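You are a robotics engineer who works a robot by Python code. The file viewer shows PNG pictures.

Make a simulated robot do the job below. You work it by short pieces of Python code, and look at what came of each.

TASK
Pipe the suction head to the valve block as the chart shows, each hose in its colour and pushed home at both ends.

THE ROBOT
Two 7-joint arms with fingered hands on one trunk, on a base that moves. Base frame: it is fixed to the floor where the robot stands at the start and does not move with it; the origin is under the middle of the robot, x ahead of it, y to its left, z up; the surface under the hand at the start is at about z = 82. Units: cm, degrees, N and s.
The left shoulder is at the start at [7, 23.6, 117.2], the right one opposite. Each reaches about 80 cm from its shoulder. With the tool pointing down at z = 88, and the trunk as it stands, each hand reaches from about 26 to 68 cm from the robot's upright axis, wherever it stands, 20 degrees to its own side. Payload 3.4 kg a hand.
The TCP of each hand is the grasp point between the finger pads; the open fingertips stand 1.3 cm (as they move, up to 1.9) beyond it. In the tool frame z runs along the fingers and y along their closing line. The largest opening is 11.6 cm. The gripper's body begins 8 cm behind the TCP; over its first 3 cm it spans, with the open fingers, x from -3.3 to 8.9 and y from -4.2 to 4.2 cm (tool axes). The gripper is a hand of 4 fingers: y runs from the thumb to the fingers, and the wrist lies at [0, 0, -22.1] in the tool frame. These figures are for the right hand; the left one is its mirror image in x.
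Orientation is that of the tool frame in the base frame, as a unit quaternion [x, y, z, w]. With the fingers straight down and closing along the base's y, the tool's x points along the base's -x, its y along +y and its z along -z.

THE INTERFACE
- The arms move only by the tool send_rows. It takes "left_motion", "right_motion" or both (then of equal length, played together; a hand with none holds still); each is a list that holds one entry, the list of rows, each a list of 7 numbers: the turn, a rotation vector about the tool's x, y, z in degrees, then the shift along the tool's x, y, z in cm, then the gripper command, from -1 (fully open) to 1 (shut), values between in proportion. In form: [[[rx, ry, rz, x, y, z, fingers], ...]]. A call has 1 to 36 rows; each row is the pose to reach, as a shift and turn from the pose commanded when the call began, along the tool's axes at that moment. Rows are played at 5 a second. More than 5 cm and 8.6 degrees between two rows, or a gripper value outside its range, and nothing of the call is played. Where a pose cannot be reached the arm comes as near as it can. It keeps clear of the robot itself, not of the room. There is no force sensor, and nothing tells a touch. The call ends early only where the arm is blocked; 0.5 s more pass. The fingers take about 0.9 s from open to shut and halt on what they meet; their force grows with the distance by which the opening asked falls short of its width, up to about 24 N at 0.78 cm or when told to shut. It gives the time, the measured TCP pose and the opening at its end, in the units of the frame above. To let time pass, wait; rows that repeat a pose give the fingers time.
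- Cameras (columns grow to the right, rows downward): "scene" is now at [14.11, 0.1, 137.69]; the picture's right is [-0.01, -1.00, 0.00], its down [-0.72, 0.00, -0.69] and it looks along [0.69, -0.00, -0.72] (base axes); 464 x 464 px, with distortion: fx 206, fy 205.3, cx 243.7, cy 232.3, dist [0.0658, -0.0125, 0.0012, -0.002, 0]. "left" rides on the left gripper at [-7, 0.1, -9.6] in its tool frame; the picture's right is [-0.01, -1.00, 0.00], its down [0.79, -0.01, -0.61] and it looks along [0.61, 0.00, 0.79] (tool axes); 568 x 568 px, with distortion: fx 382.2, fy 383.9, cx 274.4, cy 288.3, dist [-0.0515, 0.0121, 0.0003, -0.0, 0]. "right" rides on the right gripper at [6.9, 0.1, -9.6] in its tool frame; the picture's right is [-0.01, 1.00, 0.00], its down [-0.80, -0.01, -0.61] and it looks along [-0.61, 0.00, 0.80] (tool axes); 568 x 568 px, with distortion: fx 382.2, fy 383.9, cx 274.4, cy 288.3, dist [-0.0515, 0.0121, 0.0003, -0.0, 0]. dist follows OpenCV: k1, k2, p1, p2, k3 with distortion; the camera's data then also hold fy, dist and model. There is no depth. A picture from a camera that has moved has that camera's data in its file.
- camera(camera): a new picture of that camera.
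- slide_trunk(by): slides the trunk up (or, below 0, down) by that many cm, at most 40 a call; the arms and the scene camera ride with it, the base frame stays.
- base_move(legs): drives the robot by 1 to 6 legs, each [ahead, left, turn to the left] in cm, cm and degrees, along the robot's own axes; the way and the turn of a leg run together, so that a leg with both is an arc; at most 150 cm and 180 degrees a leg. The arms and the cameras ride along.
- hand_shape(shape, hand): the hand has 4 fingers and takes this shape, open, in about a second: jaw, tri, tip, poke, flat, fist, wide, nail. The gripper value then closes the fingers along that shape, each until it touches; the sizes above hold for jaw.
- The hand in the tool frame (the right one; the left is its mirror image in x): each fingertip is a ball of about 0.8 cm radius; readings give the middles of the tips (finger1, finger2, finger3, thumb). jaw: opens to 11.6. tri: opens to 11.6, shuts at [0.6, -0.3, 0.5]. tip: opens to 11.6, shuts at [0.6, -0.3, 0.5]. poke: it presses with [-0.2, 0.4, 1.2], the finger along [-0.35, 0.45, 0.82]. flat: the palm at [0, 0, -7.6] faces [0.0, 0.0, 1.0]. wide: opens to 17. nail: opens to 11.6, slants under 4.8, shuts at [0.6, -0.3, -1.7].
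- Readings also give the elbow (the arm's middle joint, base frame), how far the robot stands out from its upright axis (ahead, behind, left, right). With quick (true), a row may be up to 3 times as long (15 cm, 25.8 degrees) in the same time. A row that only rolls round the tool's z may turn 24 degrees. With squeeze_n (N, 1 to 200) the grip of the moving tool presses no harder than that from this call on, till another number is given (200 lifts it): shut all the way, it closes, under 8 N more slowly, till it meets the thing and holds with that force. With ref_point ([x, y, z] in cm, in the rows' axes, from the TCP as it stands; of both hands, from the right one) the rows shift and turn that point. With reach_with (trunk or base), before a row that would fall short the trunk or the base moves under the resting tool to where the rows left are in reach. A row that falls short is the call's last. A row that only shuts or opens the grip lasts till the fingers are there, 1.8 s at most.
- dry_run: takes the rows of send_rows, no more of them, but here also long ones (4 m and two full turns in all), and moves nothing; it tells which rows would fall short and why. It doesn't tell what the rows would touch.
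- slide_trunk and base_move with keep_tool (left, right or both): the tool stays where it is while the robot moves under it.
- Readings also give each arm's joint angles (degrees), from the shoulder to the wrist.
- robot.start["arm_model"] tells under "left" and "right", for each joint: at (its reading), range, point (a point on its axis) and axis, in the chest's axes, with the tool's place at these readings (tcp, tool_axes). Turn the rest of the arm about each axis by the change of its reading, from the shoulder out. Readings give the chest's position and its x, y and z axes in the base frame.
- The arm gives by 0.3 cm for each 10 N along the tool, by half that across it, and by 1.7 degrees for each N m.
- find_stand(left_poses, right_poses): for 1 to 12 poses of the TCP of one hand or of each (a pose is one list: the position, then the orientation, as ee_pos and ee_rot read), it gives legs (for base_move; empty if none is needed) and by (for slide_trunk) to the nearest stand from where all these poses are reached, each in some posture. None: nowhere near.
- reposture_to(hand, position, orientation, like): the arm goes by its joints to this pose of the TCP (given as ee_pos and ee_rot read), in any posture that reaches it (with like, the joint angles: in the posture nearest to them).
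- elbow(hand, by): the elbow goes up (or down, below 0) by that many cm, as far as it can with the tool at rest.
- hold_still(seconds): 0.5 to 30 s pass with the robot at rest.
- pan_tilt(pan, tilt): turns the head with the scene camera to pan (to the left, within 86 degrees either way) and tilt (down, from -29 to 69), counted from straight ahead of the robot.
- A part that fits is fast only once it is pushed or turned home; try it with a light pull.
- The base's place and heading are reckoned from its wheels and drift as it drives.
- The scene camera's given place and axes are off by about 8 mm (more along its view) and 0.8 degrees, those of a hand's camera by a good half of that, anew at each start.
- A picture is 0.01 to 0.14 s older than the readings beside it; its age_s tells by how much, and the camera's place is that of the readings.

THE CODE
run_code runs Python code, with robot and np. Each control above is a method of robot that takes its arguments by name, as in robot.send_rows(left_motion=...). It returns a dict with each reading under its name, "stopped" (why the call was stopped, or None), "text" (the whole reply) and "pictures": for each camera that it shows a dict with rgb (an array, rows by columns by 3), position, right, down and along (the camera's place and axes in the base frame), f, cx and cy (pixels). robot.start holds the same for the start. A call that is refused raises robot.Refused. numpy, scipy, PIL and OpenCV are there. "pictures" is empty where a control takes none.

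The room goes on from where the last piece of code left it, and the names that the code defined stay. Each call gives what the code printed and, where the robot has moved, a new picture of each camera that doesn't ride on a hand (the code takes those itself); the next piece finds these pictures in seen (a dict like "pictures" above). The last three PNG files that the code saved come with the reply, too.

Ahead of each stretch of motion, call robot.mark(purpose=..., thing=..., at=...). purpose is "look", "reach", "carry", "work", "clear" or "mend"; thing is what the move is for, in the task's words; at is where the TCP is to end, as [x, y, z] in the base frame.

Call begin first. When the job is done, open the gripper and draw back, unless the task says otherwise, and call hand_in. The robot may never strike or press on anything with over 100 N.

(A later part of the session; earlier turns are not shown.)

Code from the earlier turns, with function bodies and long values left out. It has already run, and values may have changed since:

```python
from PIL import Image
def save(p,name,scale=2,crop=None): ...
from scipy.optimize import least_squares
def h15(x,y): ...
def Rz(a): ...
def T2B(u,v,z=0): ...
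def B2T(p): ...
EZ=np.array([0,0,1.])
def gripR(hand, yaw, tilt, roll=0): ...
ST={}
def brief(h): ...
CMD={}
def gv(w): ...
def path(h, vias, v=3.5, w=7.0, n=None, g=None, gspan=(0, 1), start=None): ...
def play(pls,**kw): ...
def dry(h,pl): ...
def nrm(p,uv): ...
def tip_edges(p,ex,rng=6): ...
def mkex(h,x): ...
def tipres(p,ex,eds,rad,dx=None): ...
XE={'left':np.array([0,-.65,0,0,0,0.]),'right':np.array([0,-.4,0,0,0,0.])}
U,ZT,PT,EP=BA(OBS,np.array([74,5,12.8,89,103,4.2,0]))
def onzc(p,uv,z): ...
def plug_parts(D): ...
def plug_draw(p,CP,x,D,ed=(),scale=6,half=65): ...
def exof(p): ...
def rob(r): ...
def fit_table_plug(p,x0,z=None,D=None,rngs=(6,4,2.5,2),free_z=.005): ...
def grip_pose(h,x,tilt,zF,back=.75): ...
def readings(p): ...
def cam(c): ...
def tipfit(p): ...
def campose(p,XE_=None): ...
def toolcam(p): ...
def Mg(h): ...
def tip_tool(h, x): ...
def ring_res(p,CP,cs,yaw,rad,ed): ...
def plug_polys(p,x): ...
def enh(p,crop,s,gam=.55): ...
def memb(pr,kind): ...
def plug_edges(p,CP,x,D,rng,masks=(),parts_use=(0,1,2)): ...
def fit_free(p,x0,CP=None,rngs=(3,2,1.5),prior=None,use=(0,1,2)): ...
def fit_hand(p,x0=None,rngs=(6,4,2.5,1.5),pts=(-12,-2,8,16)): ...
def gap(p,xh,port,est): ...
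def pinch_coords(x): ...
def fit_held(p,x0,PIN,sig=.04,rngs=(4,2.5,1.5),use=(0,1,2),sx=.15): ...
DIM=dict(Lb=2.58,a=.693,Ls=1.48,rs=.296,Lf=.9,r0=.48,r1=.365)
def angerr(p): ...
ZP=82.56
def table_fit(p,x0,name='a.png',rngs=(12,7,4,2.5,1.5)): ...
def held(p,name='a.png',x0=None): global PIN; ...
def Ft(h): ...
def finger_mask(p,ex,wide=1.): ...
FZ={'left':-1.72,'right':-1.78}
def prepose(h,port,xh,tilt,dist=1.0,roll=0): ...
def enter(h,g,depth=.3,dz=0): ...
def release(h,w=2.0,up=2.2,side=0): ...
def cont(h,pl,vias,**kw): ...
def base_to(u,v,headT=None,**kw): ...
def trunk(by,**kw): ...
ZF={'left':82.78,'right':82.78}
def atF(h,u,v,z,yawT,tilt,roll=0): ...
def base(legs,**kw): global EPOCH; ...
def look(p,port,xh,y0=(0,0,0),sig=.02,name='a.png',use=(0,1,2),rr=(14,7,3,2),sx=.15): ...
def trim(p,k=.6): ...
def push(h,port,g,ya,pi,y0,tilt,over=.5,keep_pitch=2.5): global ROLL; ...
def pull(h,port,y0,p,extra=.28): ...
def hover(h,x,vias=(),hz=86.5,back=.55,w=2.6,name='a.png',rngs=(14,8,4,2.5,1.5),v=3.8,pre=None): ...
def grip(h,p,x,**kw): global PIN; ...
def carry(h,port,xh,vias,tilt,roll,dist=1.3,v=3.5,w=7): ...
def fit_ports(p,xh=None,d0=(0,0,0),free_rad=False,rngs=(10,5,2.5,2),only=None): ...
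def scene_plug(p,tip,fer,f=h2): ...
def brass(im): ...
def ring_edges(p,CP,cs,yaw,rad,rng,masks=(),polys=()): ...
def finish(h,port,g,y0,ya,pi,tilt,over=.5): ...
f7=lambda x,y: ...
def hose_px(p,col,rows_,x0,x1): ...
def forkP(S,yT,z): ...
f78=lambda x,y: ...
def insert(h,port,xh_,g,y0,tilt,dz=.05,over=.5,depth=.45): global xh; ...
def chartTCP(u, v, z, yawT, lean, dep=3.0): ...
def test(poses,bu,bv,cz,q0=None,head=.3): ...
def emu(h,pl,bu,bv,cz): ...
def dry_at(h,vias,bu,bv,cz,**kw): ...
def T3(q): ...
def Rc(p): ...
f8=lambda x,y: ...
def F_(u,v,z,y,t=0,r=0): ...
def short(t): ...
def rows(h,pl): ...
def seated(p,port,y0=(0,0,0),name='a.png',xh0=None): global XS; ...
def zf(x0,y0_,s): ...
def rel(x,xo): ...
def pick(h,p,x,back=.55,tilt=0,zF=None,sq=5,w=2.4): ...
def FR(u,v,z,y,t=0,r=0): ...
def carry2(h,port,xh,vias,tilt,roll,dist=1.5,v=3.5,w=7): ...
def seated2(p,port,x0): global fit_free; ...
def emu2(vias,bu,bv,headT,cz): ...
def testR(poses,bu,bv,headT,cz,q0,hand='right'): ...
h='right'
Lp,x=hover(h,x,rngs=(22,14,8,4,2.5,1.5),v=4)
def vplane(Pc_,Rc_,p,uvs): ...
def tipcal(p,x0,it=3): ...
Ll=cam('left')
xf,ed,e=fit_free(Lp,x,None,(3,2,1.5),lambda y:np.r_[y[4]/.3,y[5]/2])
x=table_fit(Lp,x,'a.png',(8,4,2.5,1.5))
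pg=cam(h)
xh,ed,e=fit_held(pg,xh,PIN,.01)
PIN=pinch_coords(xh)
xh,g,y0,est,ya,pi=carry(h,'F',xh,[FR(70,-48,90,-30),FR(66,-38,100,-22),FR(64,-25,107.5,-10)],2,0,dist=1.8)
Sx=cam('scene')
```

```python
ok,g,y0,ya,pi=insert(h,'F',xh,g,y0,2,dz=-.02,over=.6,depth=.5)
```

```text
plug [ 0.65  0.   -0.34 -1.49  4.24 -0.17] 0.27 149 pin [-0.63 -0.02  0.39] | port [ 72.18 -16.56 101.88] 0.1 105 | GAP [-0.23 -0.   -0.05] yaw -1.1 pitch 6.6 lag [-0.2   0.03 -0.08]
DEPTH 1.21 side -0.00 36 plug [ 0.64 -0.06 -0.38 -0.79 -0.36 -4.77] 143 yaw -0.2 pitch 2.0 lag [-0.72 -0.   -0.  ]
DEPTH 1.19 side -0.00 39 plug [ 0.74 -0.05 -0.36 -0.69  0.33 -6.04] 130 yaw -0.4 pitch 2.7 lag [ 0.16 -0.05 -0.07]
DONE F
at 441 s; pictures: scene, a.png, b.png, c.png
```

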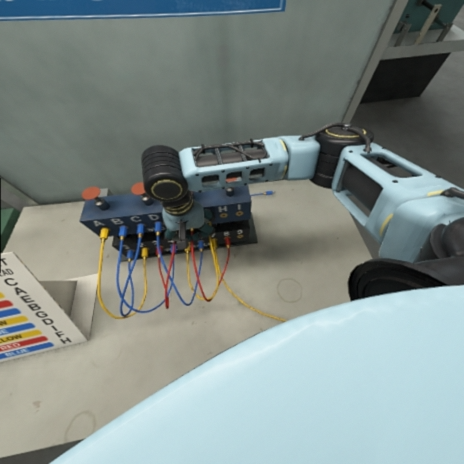

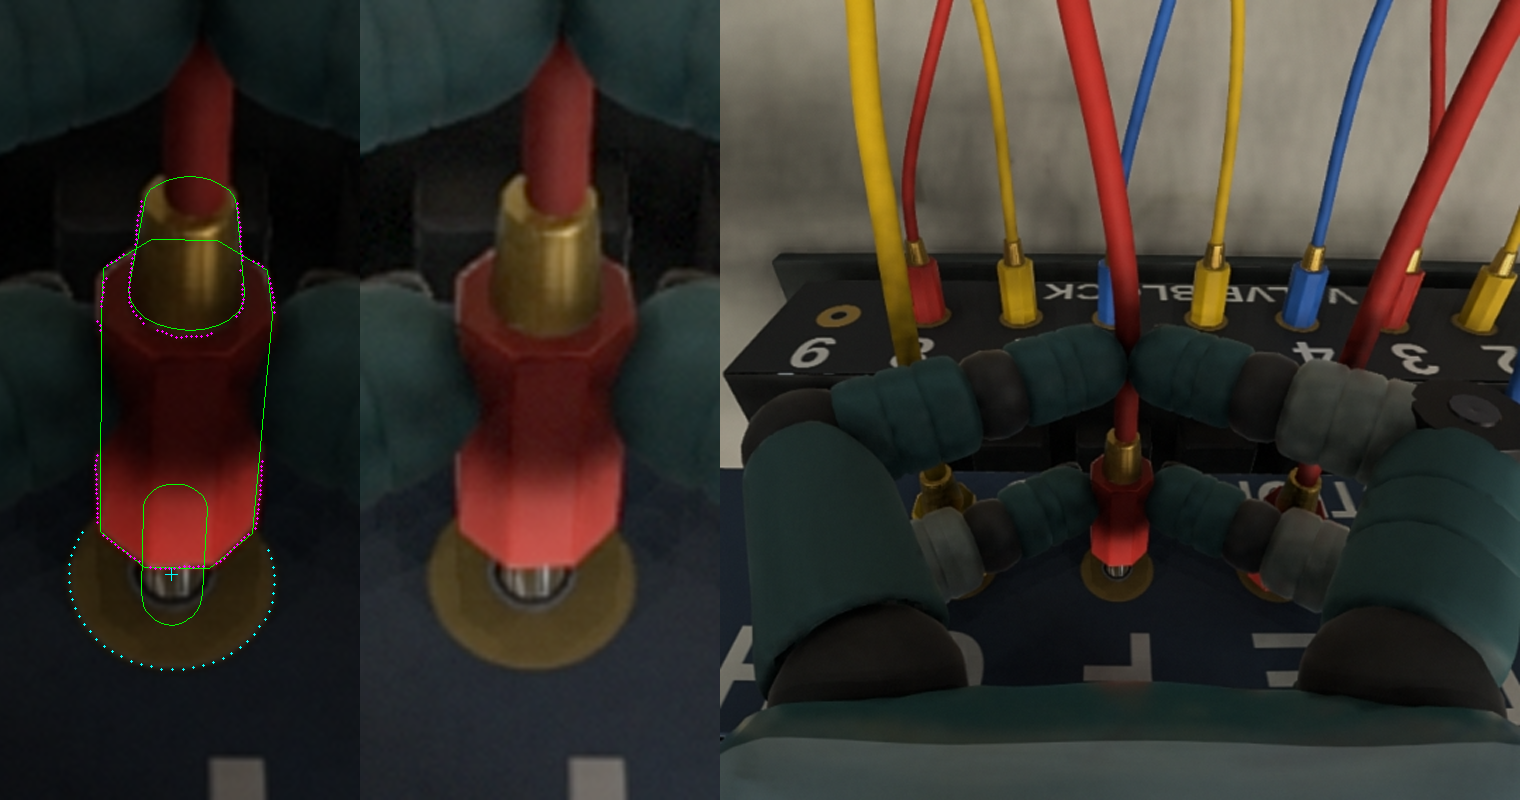

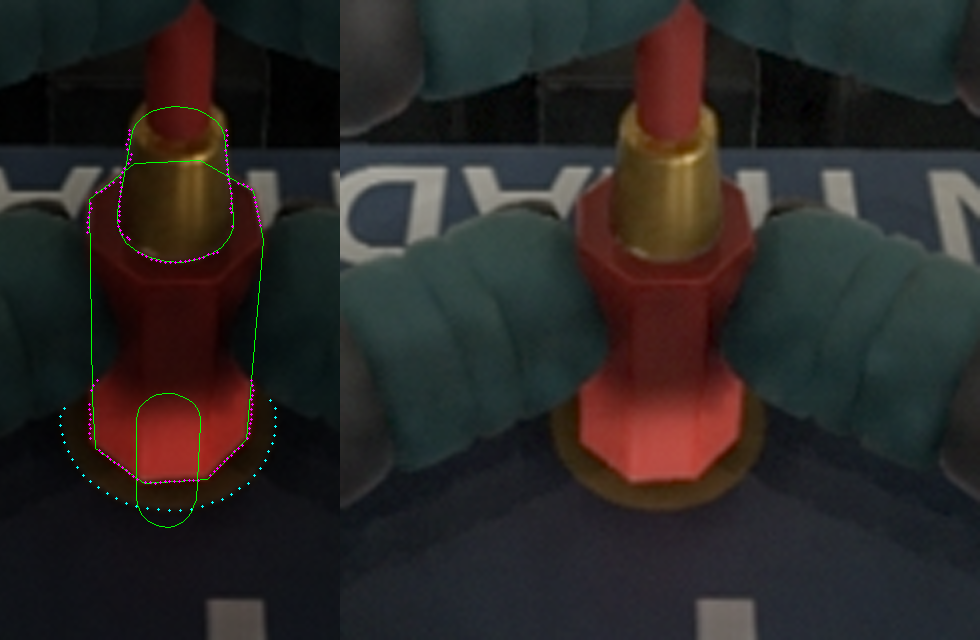

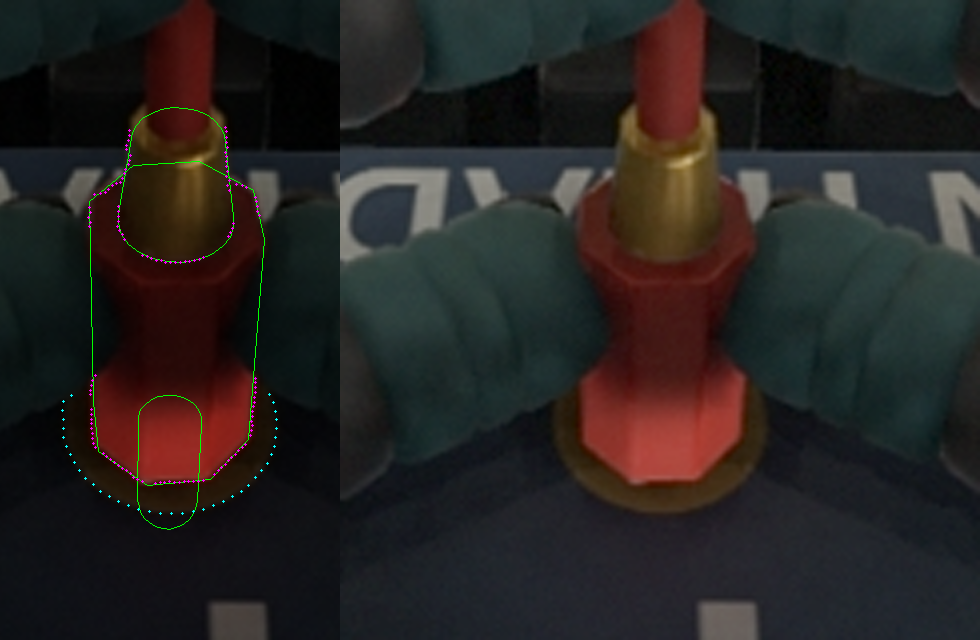

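```python
t_,Rm_=exof(pg)
def toolray(q,uv): return Rm_@np.r_[nrm(q,np.array([f78(*uv)]))[0],1]
for uv in[(17,440),(62,420),(62,380),(105,400),(735,402),(680,385),(265,385)]:
    d=toolray(pg,uv);print(uv,t_+d*(1.9-t_[0])/d[0])
print(pg['st']['right_fingertips'])
Image.fromarray(np.hstack([enh(pg,(0,240,200,440),4,.5),enh(pg,(368,240,568,440),4,.5)])).save('a.png')
```

```text
(17, 440) [ 1.9  -6.22 -4.17]
(62, 420) [ 1.9  -5.7  -3.67]
(62, 380) [ 1.9  -6.26 -2.5 ]
(105, 400) [ 1.9  -5.17 -3.12]
(735, 402) [ 1.9   6.08 -3.2 ]
(680, 385) [ 1.9   5.3  -2.69]
(265, 385) [ 1.9  -2.36 -2.68]
[[1.88, 1.08, -1.69], [-1.82, 1.37, -1.7], [-1.88, -1.4, -1.73], [1.88, -0.85, -1.65]]
at 441 s; pictures: a.png
```

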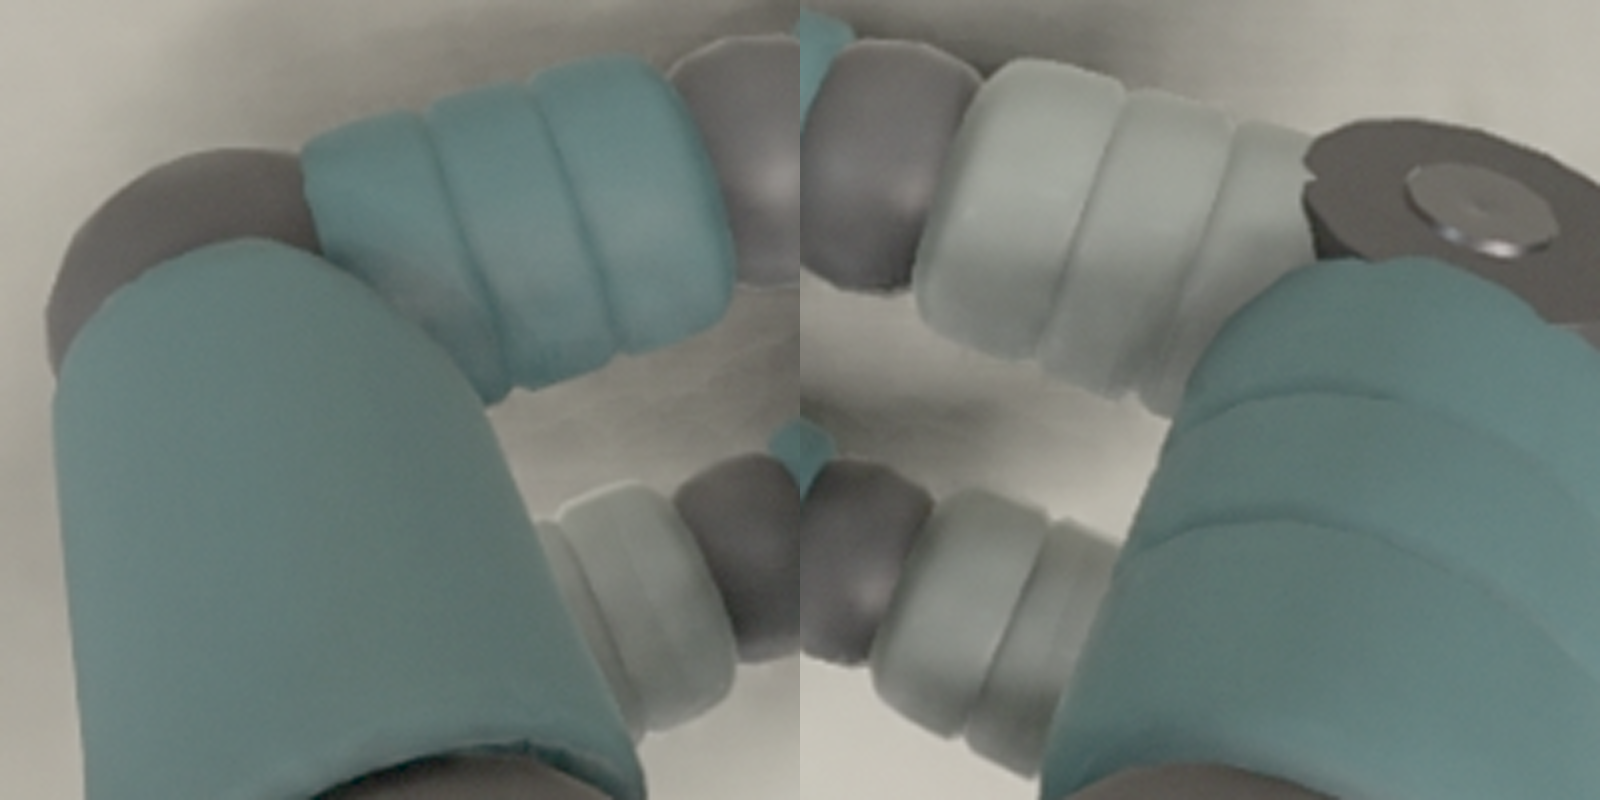

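```python
COL='blue';x=np.r_[T2B(93.4,-44.15,ZP),-90+U[2],0,0]
robot.mark(purpose='clear',thing='red plug in port F',at=(CMD[h][0]+EZ*2.2).tolist())
play({h:release(h,w=1.85,side=0)})
Ph,Rh=FR(92,-43.6,86.3,-90,0,6)
robot.mark(purpose='reach',thing='blue hose for valve 9',at=FR(93.3,-43.6,82.85,-90,0,6)[0].tolist())
pl=path(h,[FR(66,-23,107.5,-6),FR(68,-44,106,-33),FR(81,-49,99,-70,0,3),FR(90,-45,91,-88,0,6),(Ph,Rh)],v=4,g=gv(2.0));t=dry(h,pl);print(t[:200])
if t.startswith('every'):
    play({h:pl});brief(h);Lp=cam(h);print(trim(Lp,.5));x=table_fit(Lp,x,'a.png',(22,14,8,4,2.5,1.5));save(Lp,'b.png',1.5)
```

```text
every row is in reach
right fingertips at the last pose, as now bent (base frame): [[100.4, -17.6, 86.4], [101.1, -21.3, 86.4], [97.8, -22.1, 86.0], [97.0, -18.4, 86.0]]
right T [ 91.91 -41.85  84.43] q [ 54.  42. -74.  59.  68. -64.  36.] w 1.95 elbowT [ 65. -56. 118.] chest [33.16, -18.98, 130.28] base [32.84, -18.73, 32.0] t 448.0
[-0.19 -0.19 -0.19]
plug T [ 93.29 -44.12  82.56] yawT -90.6 pitch 0.2 roll 4.0 res 0.26 188
at 448 s; pictures: scene, a.png, b.png
```

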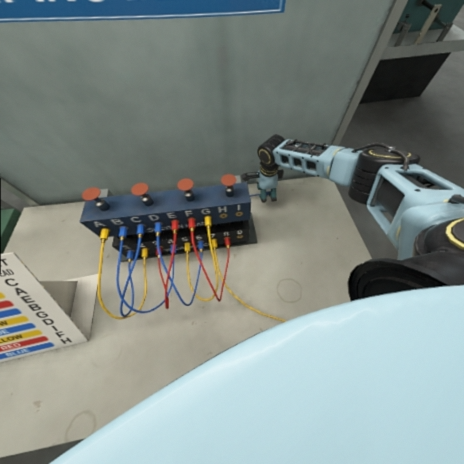

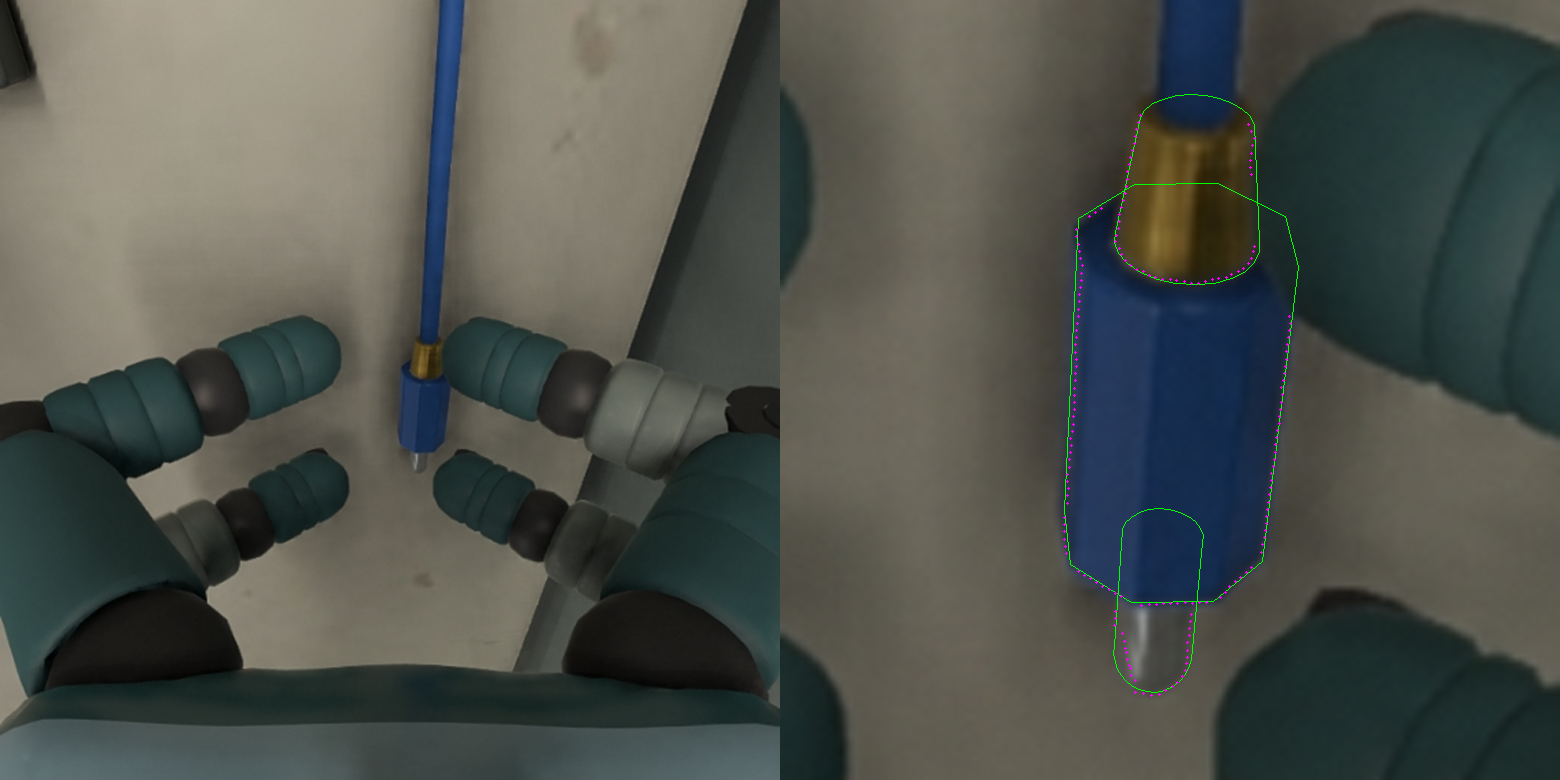

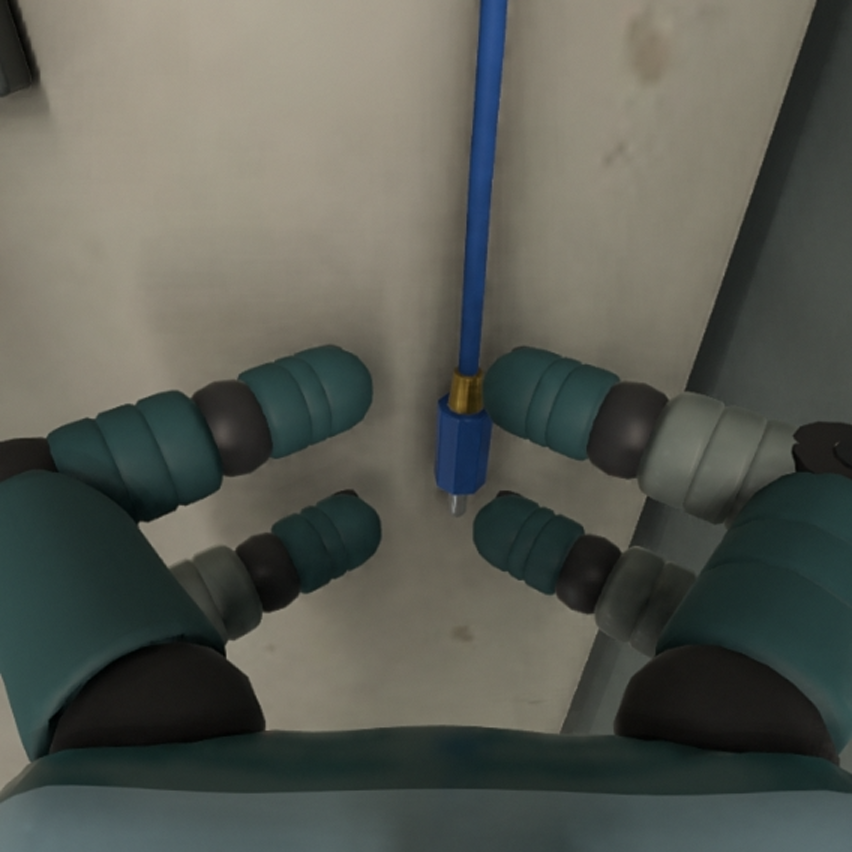

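```python
ed_=[B2T(onzc(Lp,h15(*q),81.86)) for q in[(815,0),(688,385),(562,730)]];print(ed_,[B2T(onzc(Lp,h15(*q),81.86)) for q in[(850,5),(725,385)]])
room=np.mean([e[0] for e in ed_[:2]])-B2T(x[:3])[0];print('room',room)
def pick(h,p,x,back=.55,tilt=0,zF=None,sq=5,w=2.4,roll=0,side=0):
    R=gripR(h,x[3],tilt,roll);F=x[:3]-Rz(x[3])[:,0]*back+Rz(x[3])[:,1]*side
    F[2]=zF or ZF[h]+.04-np.clip((p['tool'][0]-CMD[h][0])[2],-.2,.2)+abs(roll)*.015
    P=F-R@Ft(h);P[:2]+=(CMD[h][0]-p['tool'][0])[:2]
    pl=path(h,[(P+EZ*1.7,R),(P,R)] if CMD[h][0][2]-P[2]>2.2 else [(P,R)],v=1.4,g=gv(w),gspan=(0,.5))
    play({h:pl+[(P,R,1.)]},squeeze_n=sq)
    return cam(h)
if room>6.55: xh=grip(h,Lp,x,w=1.95,roll=6,side=-.08)
```

```text
[array([ 99.95, -34.09,  81.86]), array([ 99.97, -43.13,  81.86]), array([ 99.83, -64.34,  81.86])] [array([100.75, -34.15,  81.86]), array([101.16, -43.2 ,  81.86])]
room 6.672181884948387
grip lag [0.07 0.   0.12] tips [0.82, 1.53, -1.34, -0.8] free [ 0.74  0.02 -0.59 -1.4   3.2  -5.62] held [ 0.51  0.02 -0.4  -1.17  1.94 -2.92] 178 0.21
at 450 s; pictures: scene, b.png
```

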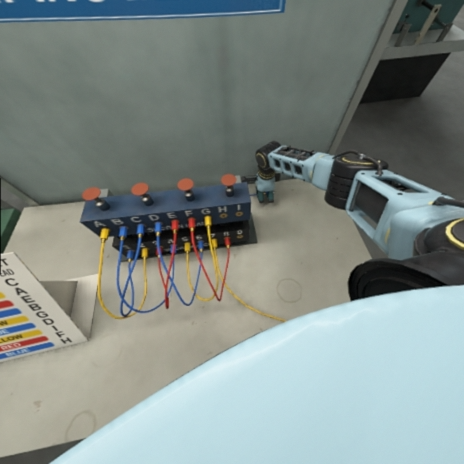

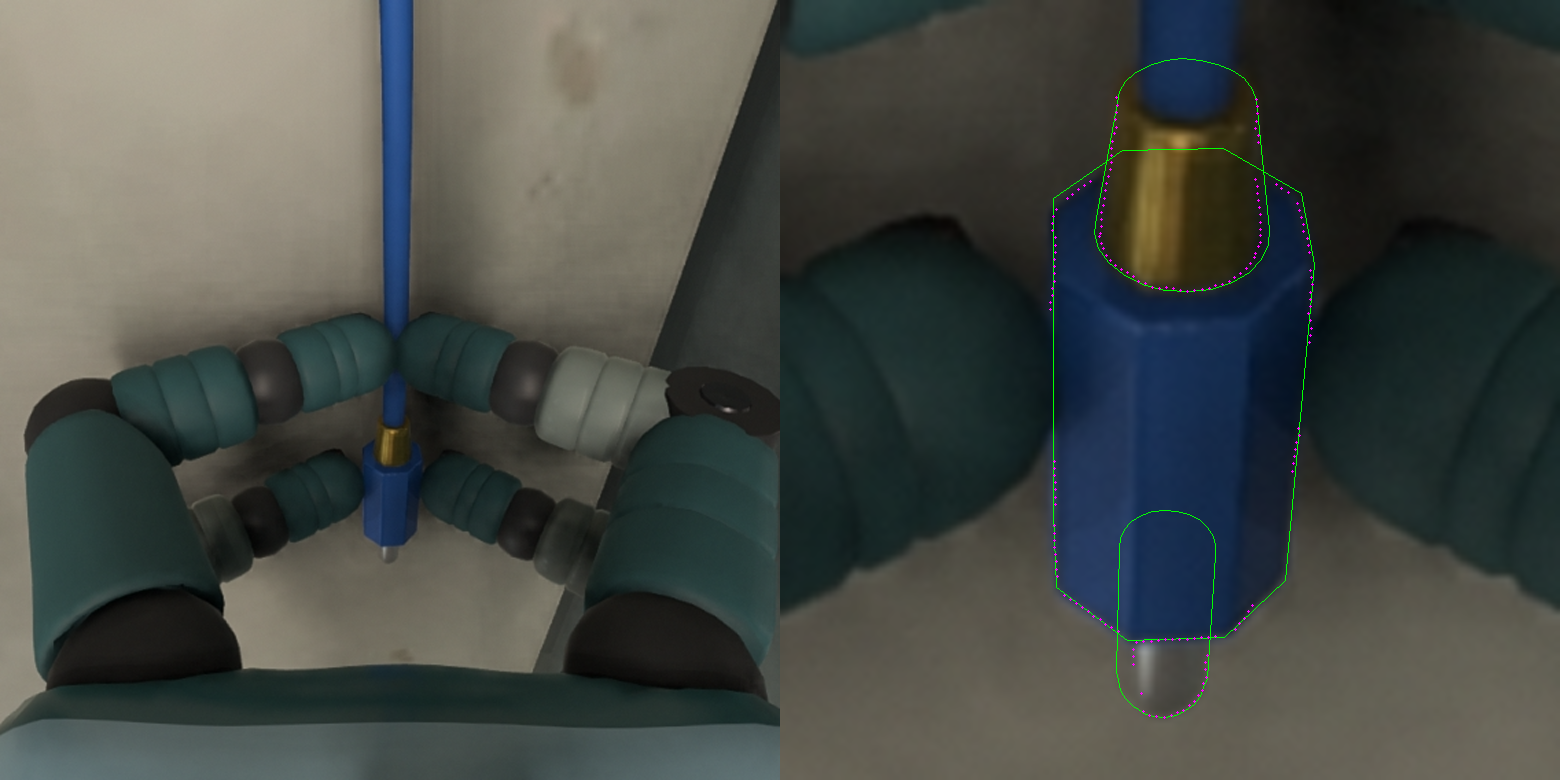

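```python
pg2=cam(h);print(ST[h+'_fingertips'],B2T(pg2['tool'][0]+pg2['tool'][1]@Ft(h)) if campose(pg2) else 0)
print(fit_hand(pg2,xh));xg=table_fit(pg2,x,'c.png',(6,4,2.5,1.5))
P_,R_=pg['tool'];print('red grip had F at',B2T(P_+R_@Ft(h)))
Image.fromarray(np.hstack([enh(pg,(220,280,350,430),5,.5),enh(pg2,(220,280,350,430),5,.5)])).save('a.png')
```

```text
array([298.05, 323.73]), np.float64(0.4563966182058691)), (2, np.int32(24), np.int32(0), np.float64(0.8146557669983239), array([ 1.  , -0.09]), array([297.94, 324.95]), np.float64(0.4417707906418512)), (2, np.int32(24), np.int32(0), np.float64(0.8711977061987305), array([ 1.  , -0.09]), array([298.54, 326.1 ]), np.float64(0.5223625996237694)), (2, np.int32(24), np.int32(0), np.float64(0.9277396453991371), array([ 1.  , -0.09]), array([298.6, 327.3]), np.float64(0.5551566495464797)), (2, np.int32(24), np.int32(0), np.float64(0.9842815845995436), array([ 1.  , -0.09]), array([298.65, 328.5 ]), np.float64(0.5794737659020945)), (2, np.int32(0), np.int32(1), np.float64(0.35565844548715264), array([ 1.  , -0.03]), array([298.29, 329.65]), np.float64(0.5191649791308048)), (2, np.int32(0), np.int32(1), np.float64(0.8482572299377547), array([ 1.  , -0.03]), array([298.33, 330.85]), np.float64(0.5512641132627917)), (2, np.int32(1), np.int32(2), np.float64(0.3291097033064548), array([0.93, 0.36]), array([298.11, 331.49]), np.float64(0.5331979306854733)), (2, np.int32(1), np.int32(2), np.float64(0.804732937036303), array([0.93, 0.36]), array([297.71, 332.63]), np.float64(0.5247226695878812)), (2, np.int32(2), np.int32(3), np.float64(0.2529764959338332), array([0.75, 0.66]), array([297.46, 333.39]), np.float64(0.5201298241344846)), (2, np.int32(2), np.int32(3), np.float64(0.6821502099451338), array([0.75, 0.66]), array([296.87, 334.46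]), np.float64(0.5429623944006714)), (2, np.int32(3), np.int32(4), np.float64(0.09862271353843775), array([0.54, 0.84]), array([296.19, 335.16]), np.float64(0.5187634924461101)), (2, np.int32(3), np.int32(4), np.float64(0.4788309810059766), array([0.54, 0.84]), array([295.31, 336.03]), np.float64(0.5554611535515966)), (2, np.int32(3), np.int32(4), np.float64(0.8590392484735154), array([0.54, 0.84]), array([294.32, 336.7 ]), np.float64(0.5224920132532308)), (2, np.int32(4), np.int32(5), np.float64(0.2159334759377112), array([0.33, 0.94]), array([293.42, 337.4 ]), np.float64(0.5554407121923776)), (2, np.int32(4), np.int32(5), np.float64(0.5590914496018908), array([0.33, 0.94]), array([292.28, 337.78]), np.float64(0.6103939050271817)), (2, np.int32(4), np.int32(5), np.float64(0.9022494232660705), array([0.33, 0.94]), array([291.14, 338.16]), np.float64(0.6196503929987324)), (2, np.int32(5), np.int32(6), np.float64(0.22956832203025507), array([0.14, 0.99]), array([290.04, 338.54]), np.float64(0.6703358824367234)), (2, np.int32(5), np.int32(6), np.float64(0.5505782067803001), array([0.14, 0.99]), array([288.86, 338.75]), np.float64(0.6828703801492542)), (2, np.int32(5), np.int32(6), np.float64(0.8715880915303453), array([0.14, 0.99]), array([287.65, 338.76]), np.float64(0.6739263401387787)), (2, np.int32(6), np.int32(7), np.float64(0.18790613101869816), array([-0.04,  1.  ]), array([286.48, 338.97]), 0.7), (2, np.int32(6), np.int32(7), np.float64(0.5010959506994809), array([-0.04,  1.  ]), array([285.28, 338.9 ]), 0.7), (2, np.int32(6), np.int32(7), np.float64(0.8142857703802636), array([-0.04,  1.  ]), array([284.1 , 338.48]), 0.7), (2, np.int32(7), np.int32(8), np.float64(0.12991156415193467), array([-0.21,  0.98]), array([282.94, 338.54]), 0.7), (2, np.int32(7), np.int32(8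), np.float64(0.4490862338413114), array([-0.21,  0.98]), array([281.76, 338.32]), 0.7), (2, np.int32(7), np.int32(8), np.float64(0.7682609035306881), array([-0.21,  0.98]), array([280.57, 338.17]), 0.7), (2, np.int32(8), np.int32(9), np.float64(0.09296418392294246), array([-0.4 ,  0.92]), array([279.39, 337.95]), 0.7), (2, np.int32(8), np.int32(9), np.float64(0.43232048484027324), array([-0.4 ,  0.92]), array([278.33, 337.38]), 0.7), (2, np.int32(8), np.int32(9), np.float64(0.771676785757604), array([-0.4 ,  0.92]), array([277.44, 336.42]), 0.7), (2, np.int32(9), np.int32(10), np.float64(0.1225057987328781), array([-0.59,  0.81]), array([276.57, 335.85]), 0.7), (2, np.int32(9), np.int32(10), np.float64(0.4969267568804598), array([-0.59,  0.81]), array([275.49, 335.29]), 0.7), (2, np.int32(9), np.int32(10), np.float64(0.8713477150280415), array([-0.59,  0.81]), array([274.42, 334.72]), 0.7), (2, np.int32(10), np.int32(11), np.float64(0.2772009320995757), array([-0.79,  0.62]), array([273.61, 333.98]), 0.7), (2, np.int32(10), np.int32(11), np.float64(0.6995079627517652), array([-0.79,  0.62]), array([272.87, 333.03]), 0.7), (2, np.int32(11), np.int32(12), np.float64(0.13581814080625323), array([-0.95,  0.32]), array([272.49, 332.05]), 0.7), (2, np.int32(11), np.int32(12), np.float64(0.6066711462518679), array([-0.95,  0.32]), array([272.29, 330.85]), np.float64(0.6195511754156372)), (2, np.int32(12), np.int32(13), np.float64(0.0813368997030463), array([-1.  , -0.07]), array([272.03, 329.98]), np.float64(0.6097068639687032)), (2, np.int32(12), np.int32(13), np.float64(0.5753471254228268), array([-1.  , -0.07]), array([272.12, 328.78]), np.float64(0.6011780566235634)), (2, np.int32(13), np.int32(37), np.float64(0.00792952551236097), array([-0.98, -0.18]), array([272.22, 327.67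]), np.float64(0.6196706099391301)), (2, np.int32(13), np.int32(37), np.float64(0.06440899919003658), array([-0.98, -0.18]), array([272.21, 326.45]), np.float64(0.6450202576293742)), (2, np.int32(13), np.int32(37), np.float64(0.1208884728677122), array([-0.98, -0.18]), array([272.45, 325.28]), np.float64(0.6458349701631497)), (2, np.int32(13), np.int32(37), np.float64(0.17736794654538782), array([-0.98, -0.18]), array([272.46, 324.06]), np.float64(0.6802716247967652)), (2, np.int32(13), np.int32(37), np.float64(0.23384742022306343), array([-0.98, -0.18]), array([272.67, 322.88]), np.float64(0.6747452130369072)), (2, np.int32(13), np.int32(37), np.float64(0.29032689390073907), array([-0.98, -0.18]), array([272.98, 321.71]), np.float64(0.6109912109929081)), (2, np.int32(13), np.int32(37), np.float64(0.34680636757841465), array([-0.98, -0.18]), array([273.24, 320.54]), np.float64(0.6070617447350543)), (2, np.int32(13), np.int32(37), np.float64(0.40328584125609024), array([-0.98, -0.18]), array([273.58, 319.38]), np.float64(0.42012425281998905)), (2, np.int32(13), np.int32(37), np.float64(0.4597653149337658), array([-0.98, -0.18]), array([273.69, 318.18]), np.float64(0.3174526040500593)), (2, np.int32(13), np.int32(37), np.float64(0.5162447886114414), array([-0.98, -0.18]), array([273.66, 316.96]), np.float64(0.3003642861573248)), (2, np.int32(13), np.int32(37), np.float64(0.572724262289117), array([-0.98, -0.18]), array([273.68, 315.74]), np.float64(0.29071569903622946)), (2, np.int32(13), np.int32(37), np.float64(0.6292037359667926), array([-0.98, -0.18]), array([273.9 , 314.56]), np.float64(0.3016044812614382)), (2, np.int32(13), np.int32(37), np.float64(0.6856832096444682), array([-0.98, -0.18]), array([274.26, 313.41]), np.float64(0.3126682933561343)), (2, np.int32(13),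 np.int32(37), np.float64(0.7421626833221437), array([-0.98, -0.18]), array([274.38, 312.21]), np.float64(0.3303683395887858)), (2, np.int32(13), np.int32(37), np.float64(0.7986421569998193), array([-0.98, -0.18]), array([274.64, 311.04]), np.float64(0.3609938449027511)), (2, np.int32(13), np.int32(37), np.float64(0.8551216306774949), array([-0.98, -0.18]), array([274.52, 309.8 ]), np.float64(0.35565191547253017)), (2, np.int32(13), np.int32(37), np.float64(0.9116011043551705), array([-0.98, -0.18]), array([274.85, 308.64]), np.float64(0.3742292947236845)), (2, np.int32(13), np.int32(37), np.float64(0.9680805780328461), array([-0.98, -0.18]), array([274.86, 307.42]), np.float64(0.40108922887786347)), (2, np.int32(37), np.int32(38), np.float64(0.2774839598589446), array([-0.89, -0.45]), array([274.8 , 305.97]), np.float64(0.38892711803610025)), (2, np.int32(37), np.int32(38), np.float64(0.9155993918438214), array([-0.89, -0.45]), array([274.94, 304.69]), np.float64(0.3458785958102771))], np.float64(0.2435412984217641))
plug T [ 93.39 -44.16  82.56] yawT -91.9 pitch 0.7 roll 0.9 res 0.25 184
red grip had F at [ 74.15 -52.05  82.85]
at 450 s; pictures: c.png, a.png
```

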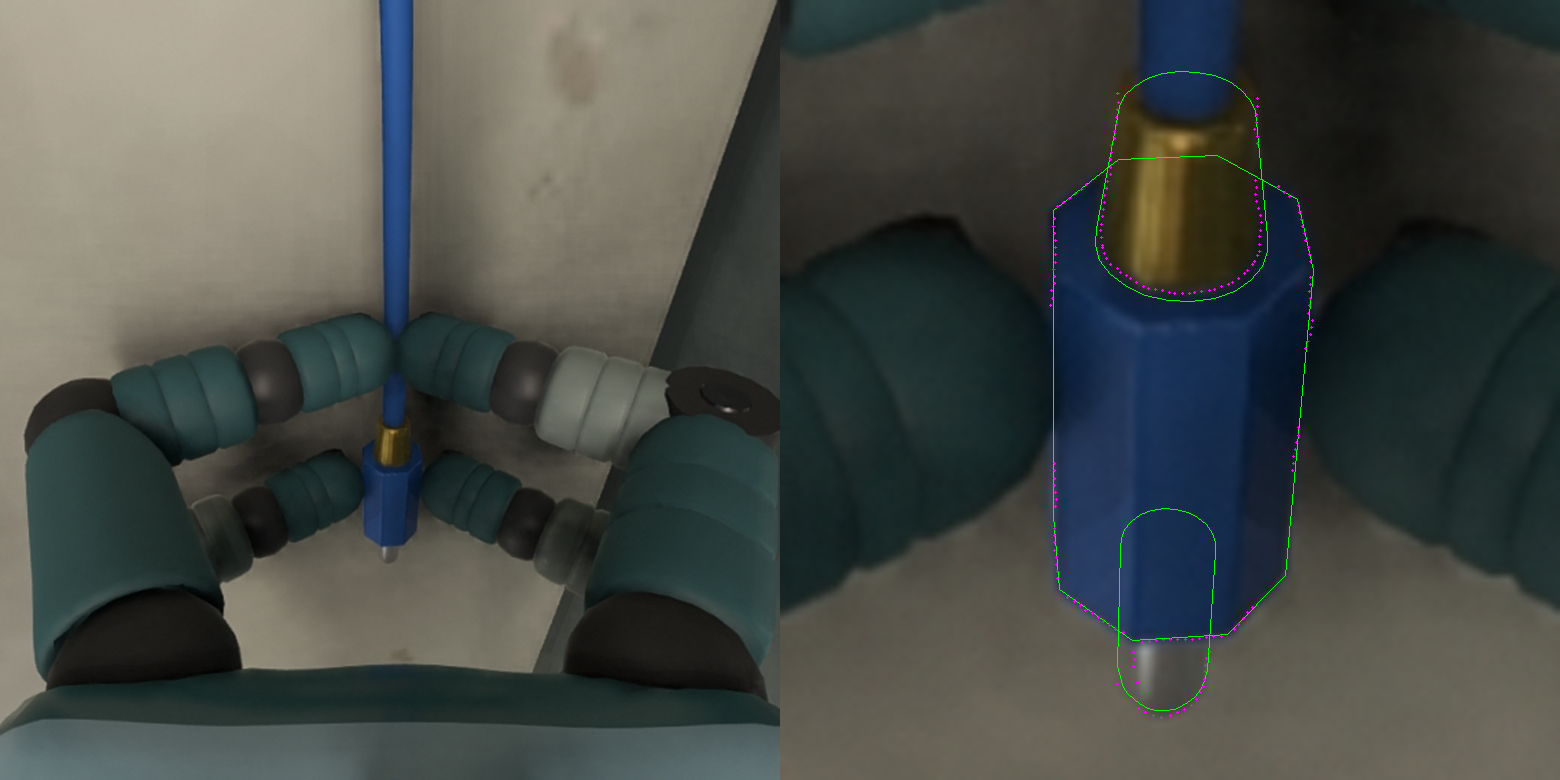

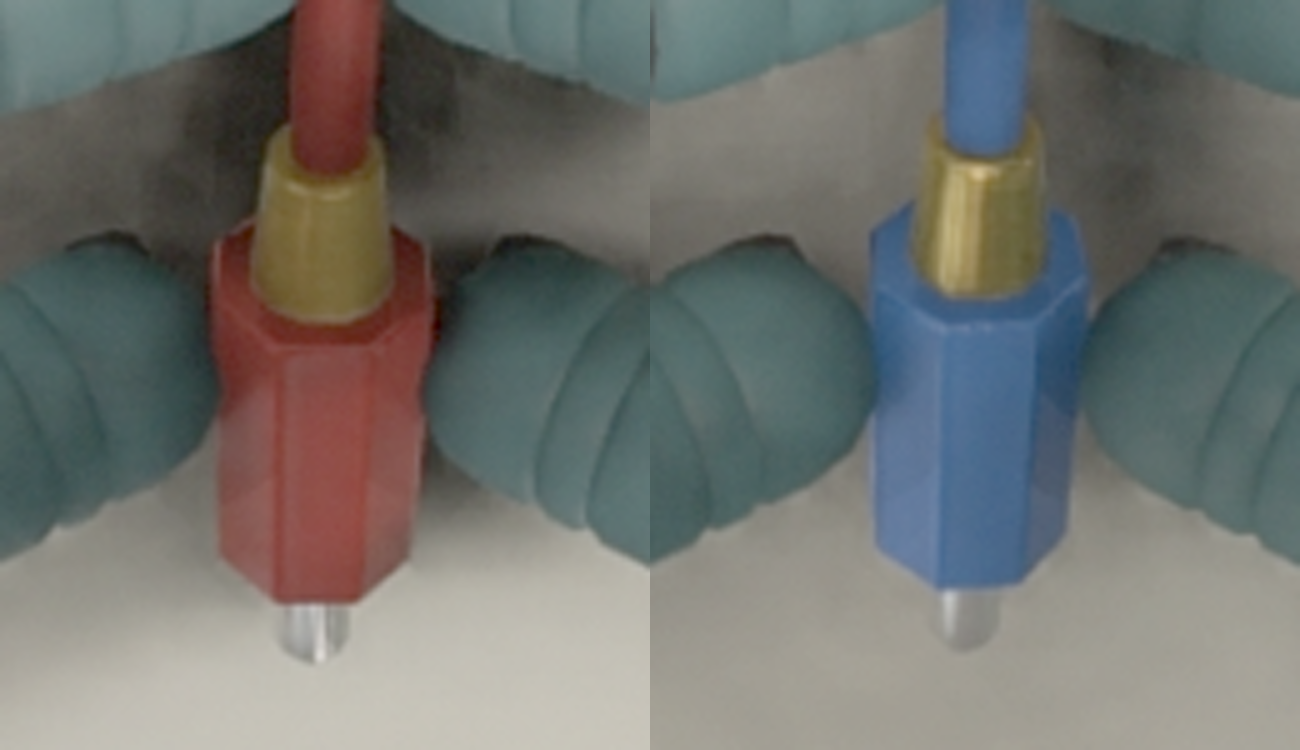

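```python
robot.mark(purpose='carry',thing='blue plug to valve 9',at=prepose(h,'9',xh,3.5,1.5,4)[0].tolist())
P,R=CMD[h]
pl=[(P-EZ*.18,R,1.),(P-EZ*.18,R,1.)];pl=cont(h,pl,[(P+EZ*1.6+T2B(-.3,0,0),R),FR(90.5,-47,96,-88,0,5),FR(87,-51.5,108,-80,2,2),FR(83.5,-56,118,-64,3,0)],v=3,w=6)
t=dry(h,pl);print(t[:200])
downB=[FR(56,-59,127,-80),FR(54,-53,125,-10),FR(55,-48.5,120.5,55),FR(60.5,-40.5,112.5,42),FR(64.5,-33,102,18,1,2),FR(68,-29.4,89.2,0,4,4)]
print(short(dry(h,path(h,emu2(downB,17,-10,-5,139)))))
if t.startswith('every'):
    play({h:pl});brief(h);print([t[1] for t in ST[h+'_fingertips']]);p=cam(h);xq,ed,e=fit_held(p,xh,PIN,.03,use=(0,2));print(xq,e,len(ed));save(p,'a.png',1.3);Sx=cam('scene');save(Sx,'c.png',2)
```

```text
every row is in reach
right fingertips at the last pose, as now bent (base frame): [[92.3, -32.2, 117.7], [95.3, -34.7, 118.1], [93.0, -36.5, 118.0], [91.2, -33.1, 117.7]]
ok
right T [ 82.96 -54.49 116.3 ] q [  74.   81.  -58.  100.   87. -107.   11.] w 0.1 elbowT [ 57. -69. 130.] chest [33.13, -19.16, 130.3] base [32.84, -18.73, 32.0] t 454.7
[0.76, 1.08, -1.03, -0.67]
[ 0.43  0.11 -0.43  2.04 -1.12  1.06] 0.29271537517709056 59
at 457 s; pictures: scene, a.png, c.png
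```

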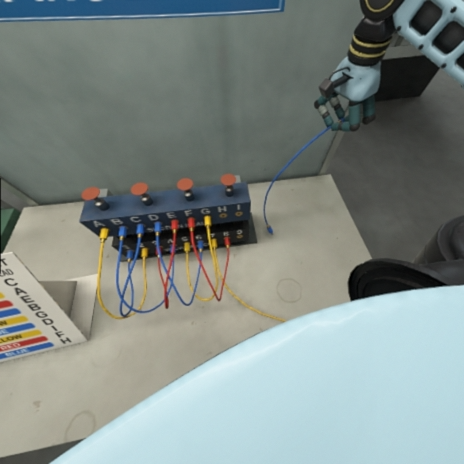

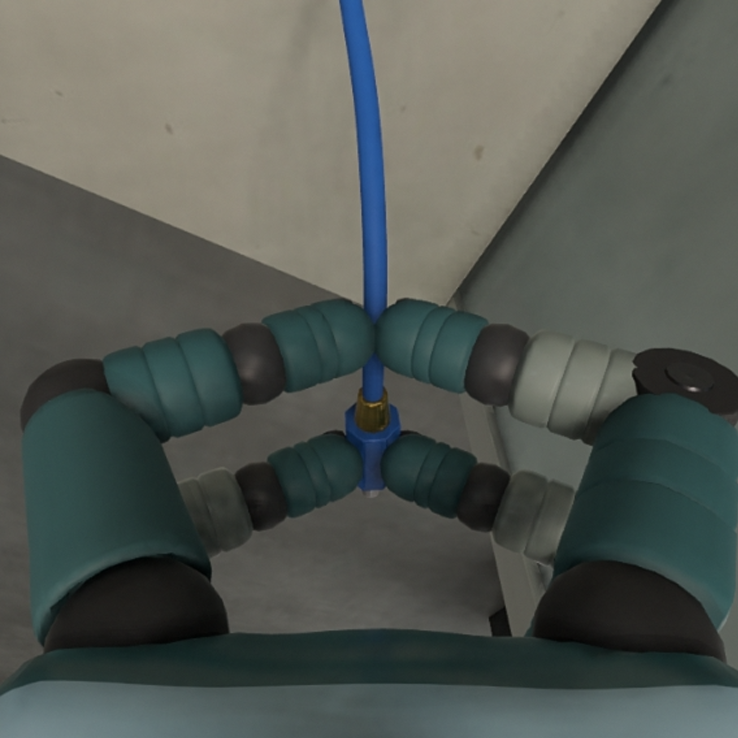

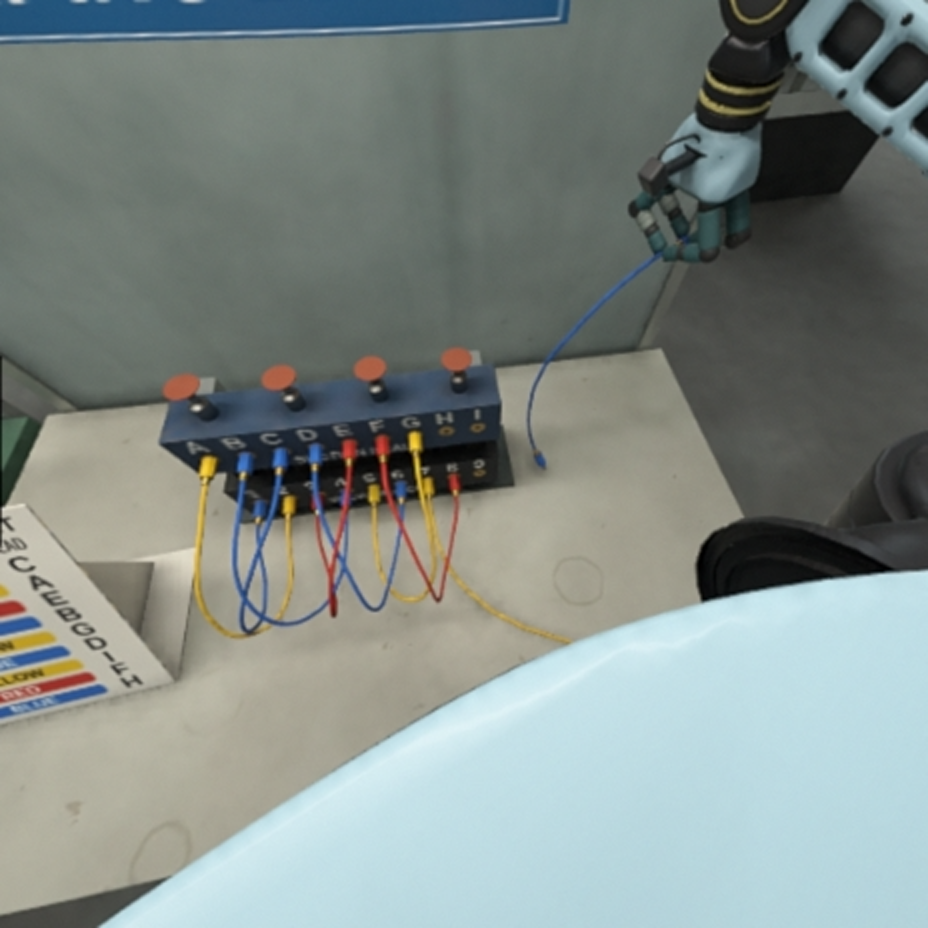

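```python
p=cam(h);print(ST['time_s'],ST[h+'_fingertips'])
best=[]
for pt,dz in[(-5,-.6),(-10,-.8),(-15,-1.),(-20,-1.2),(-10,-1.1)]:
    xi=np.array([.5,0,dz,-1,pt,0.]);xq,ed,e=fit_free(p,xi,toolcam(p),(8,5,3,2),lambda y:np.r_[y[5]/10,(y[0]-.55)/.5]);best.append((e+3/(1+len(ed)),xq,ed));print(xq,round(e,2),len(ed))
best.sort(key=lambda t:t[0]);xq,ed=best[0][1:]
Image.fromarray(np.hstack([enh(p,(220,270,350,400),6,.5),plug_draw(p,toolcam(p),xq,DIM,ed,6,65)])).save('a.png')
Sx=cam('scene');Image.fromarray(enh(Sx,(240,90,400,260),5,.8)).save('b.png')
```

```text
454.7 [[1.9, 0.76, -1.7], [-1.87, 1.08, -1.91], [-1.82, -1.03, -1.87], [1.9, -0.67, -1.7]]
[  0.7    0.08  -1.31   0.18 -10.06  -3.04] 0.32 131
[  0.67   0.07  -1.28   0.19 -10.16  -3.74] 0.27 131
[  0.68   0.08  -1.29   0.2  -10.14  -3.4 ] 0.28 132
[ 0.76  0.08 -1.36 -0.01 -9.78 -7.16] 0.24 135
[  0.68   0.08  -1.29   0.18 -10.12  -3.23] 0.29 133
at 457 s; pictures: a.png, b.png
```

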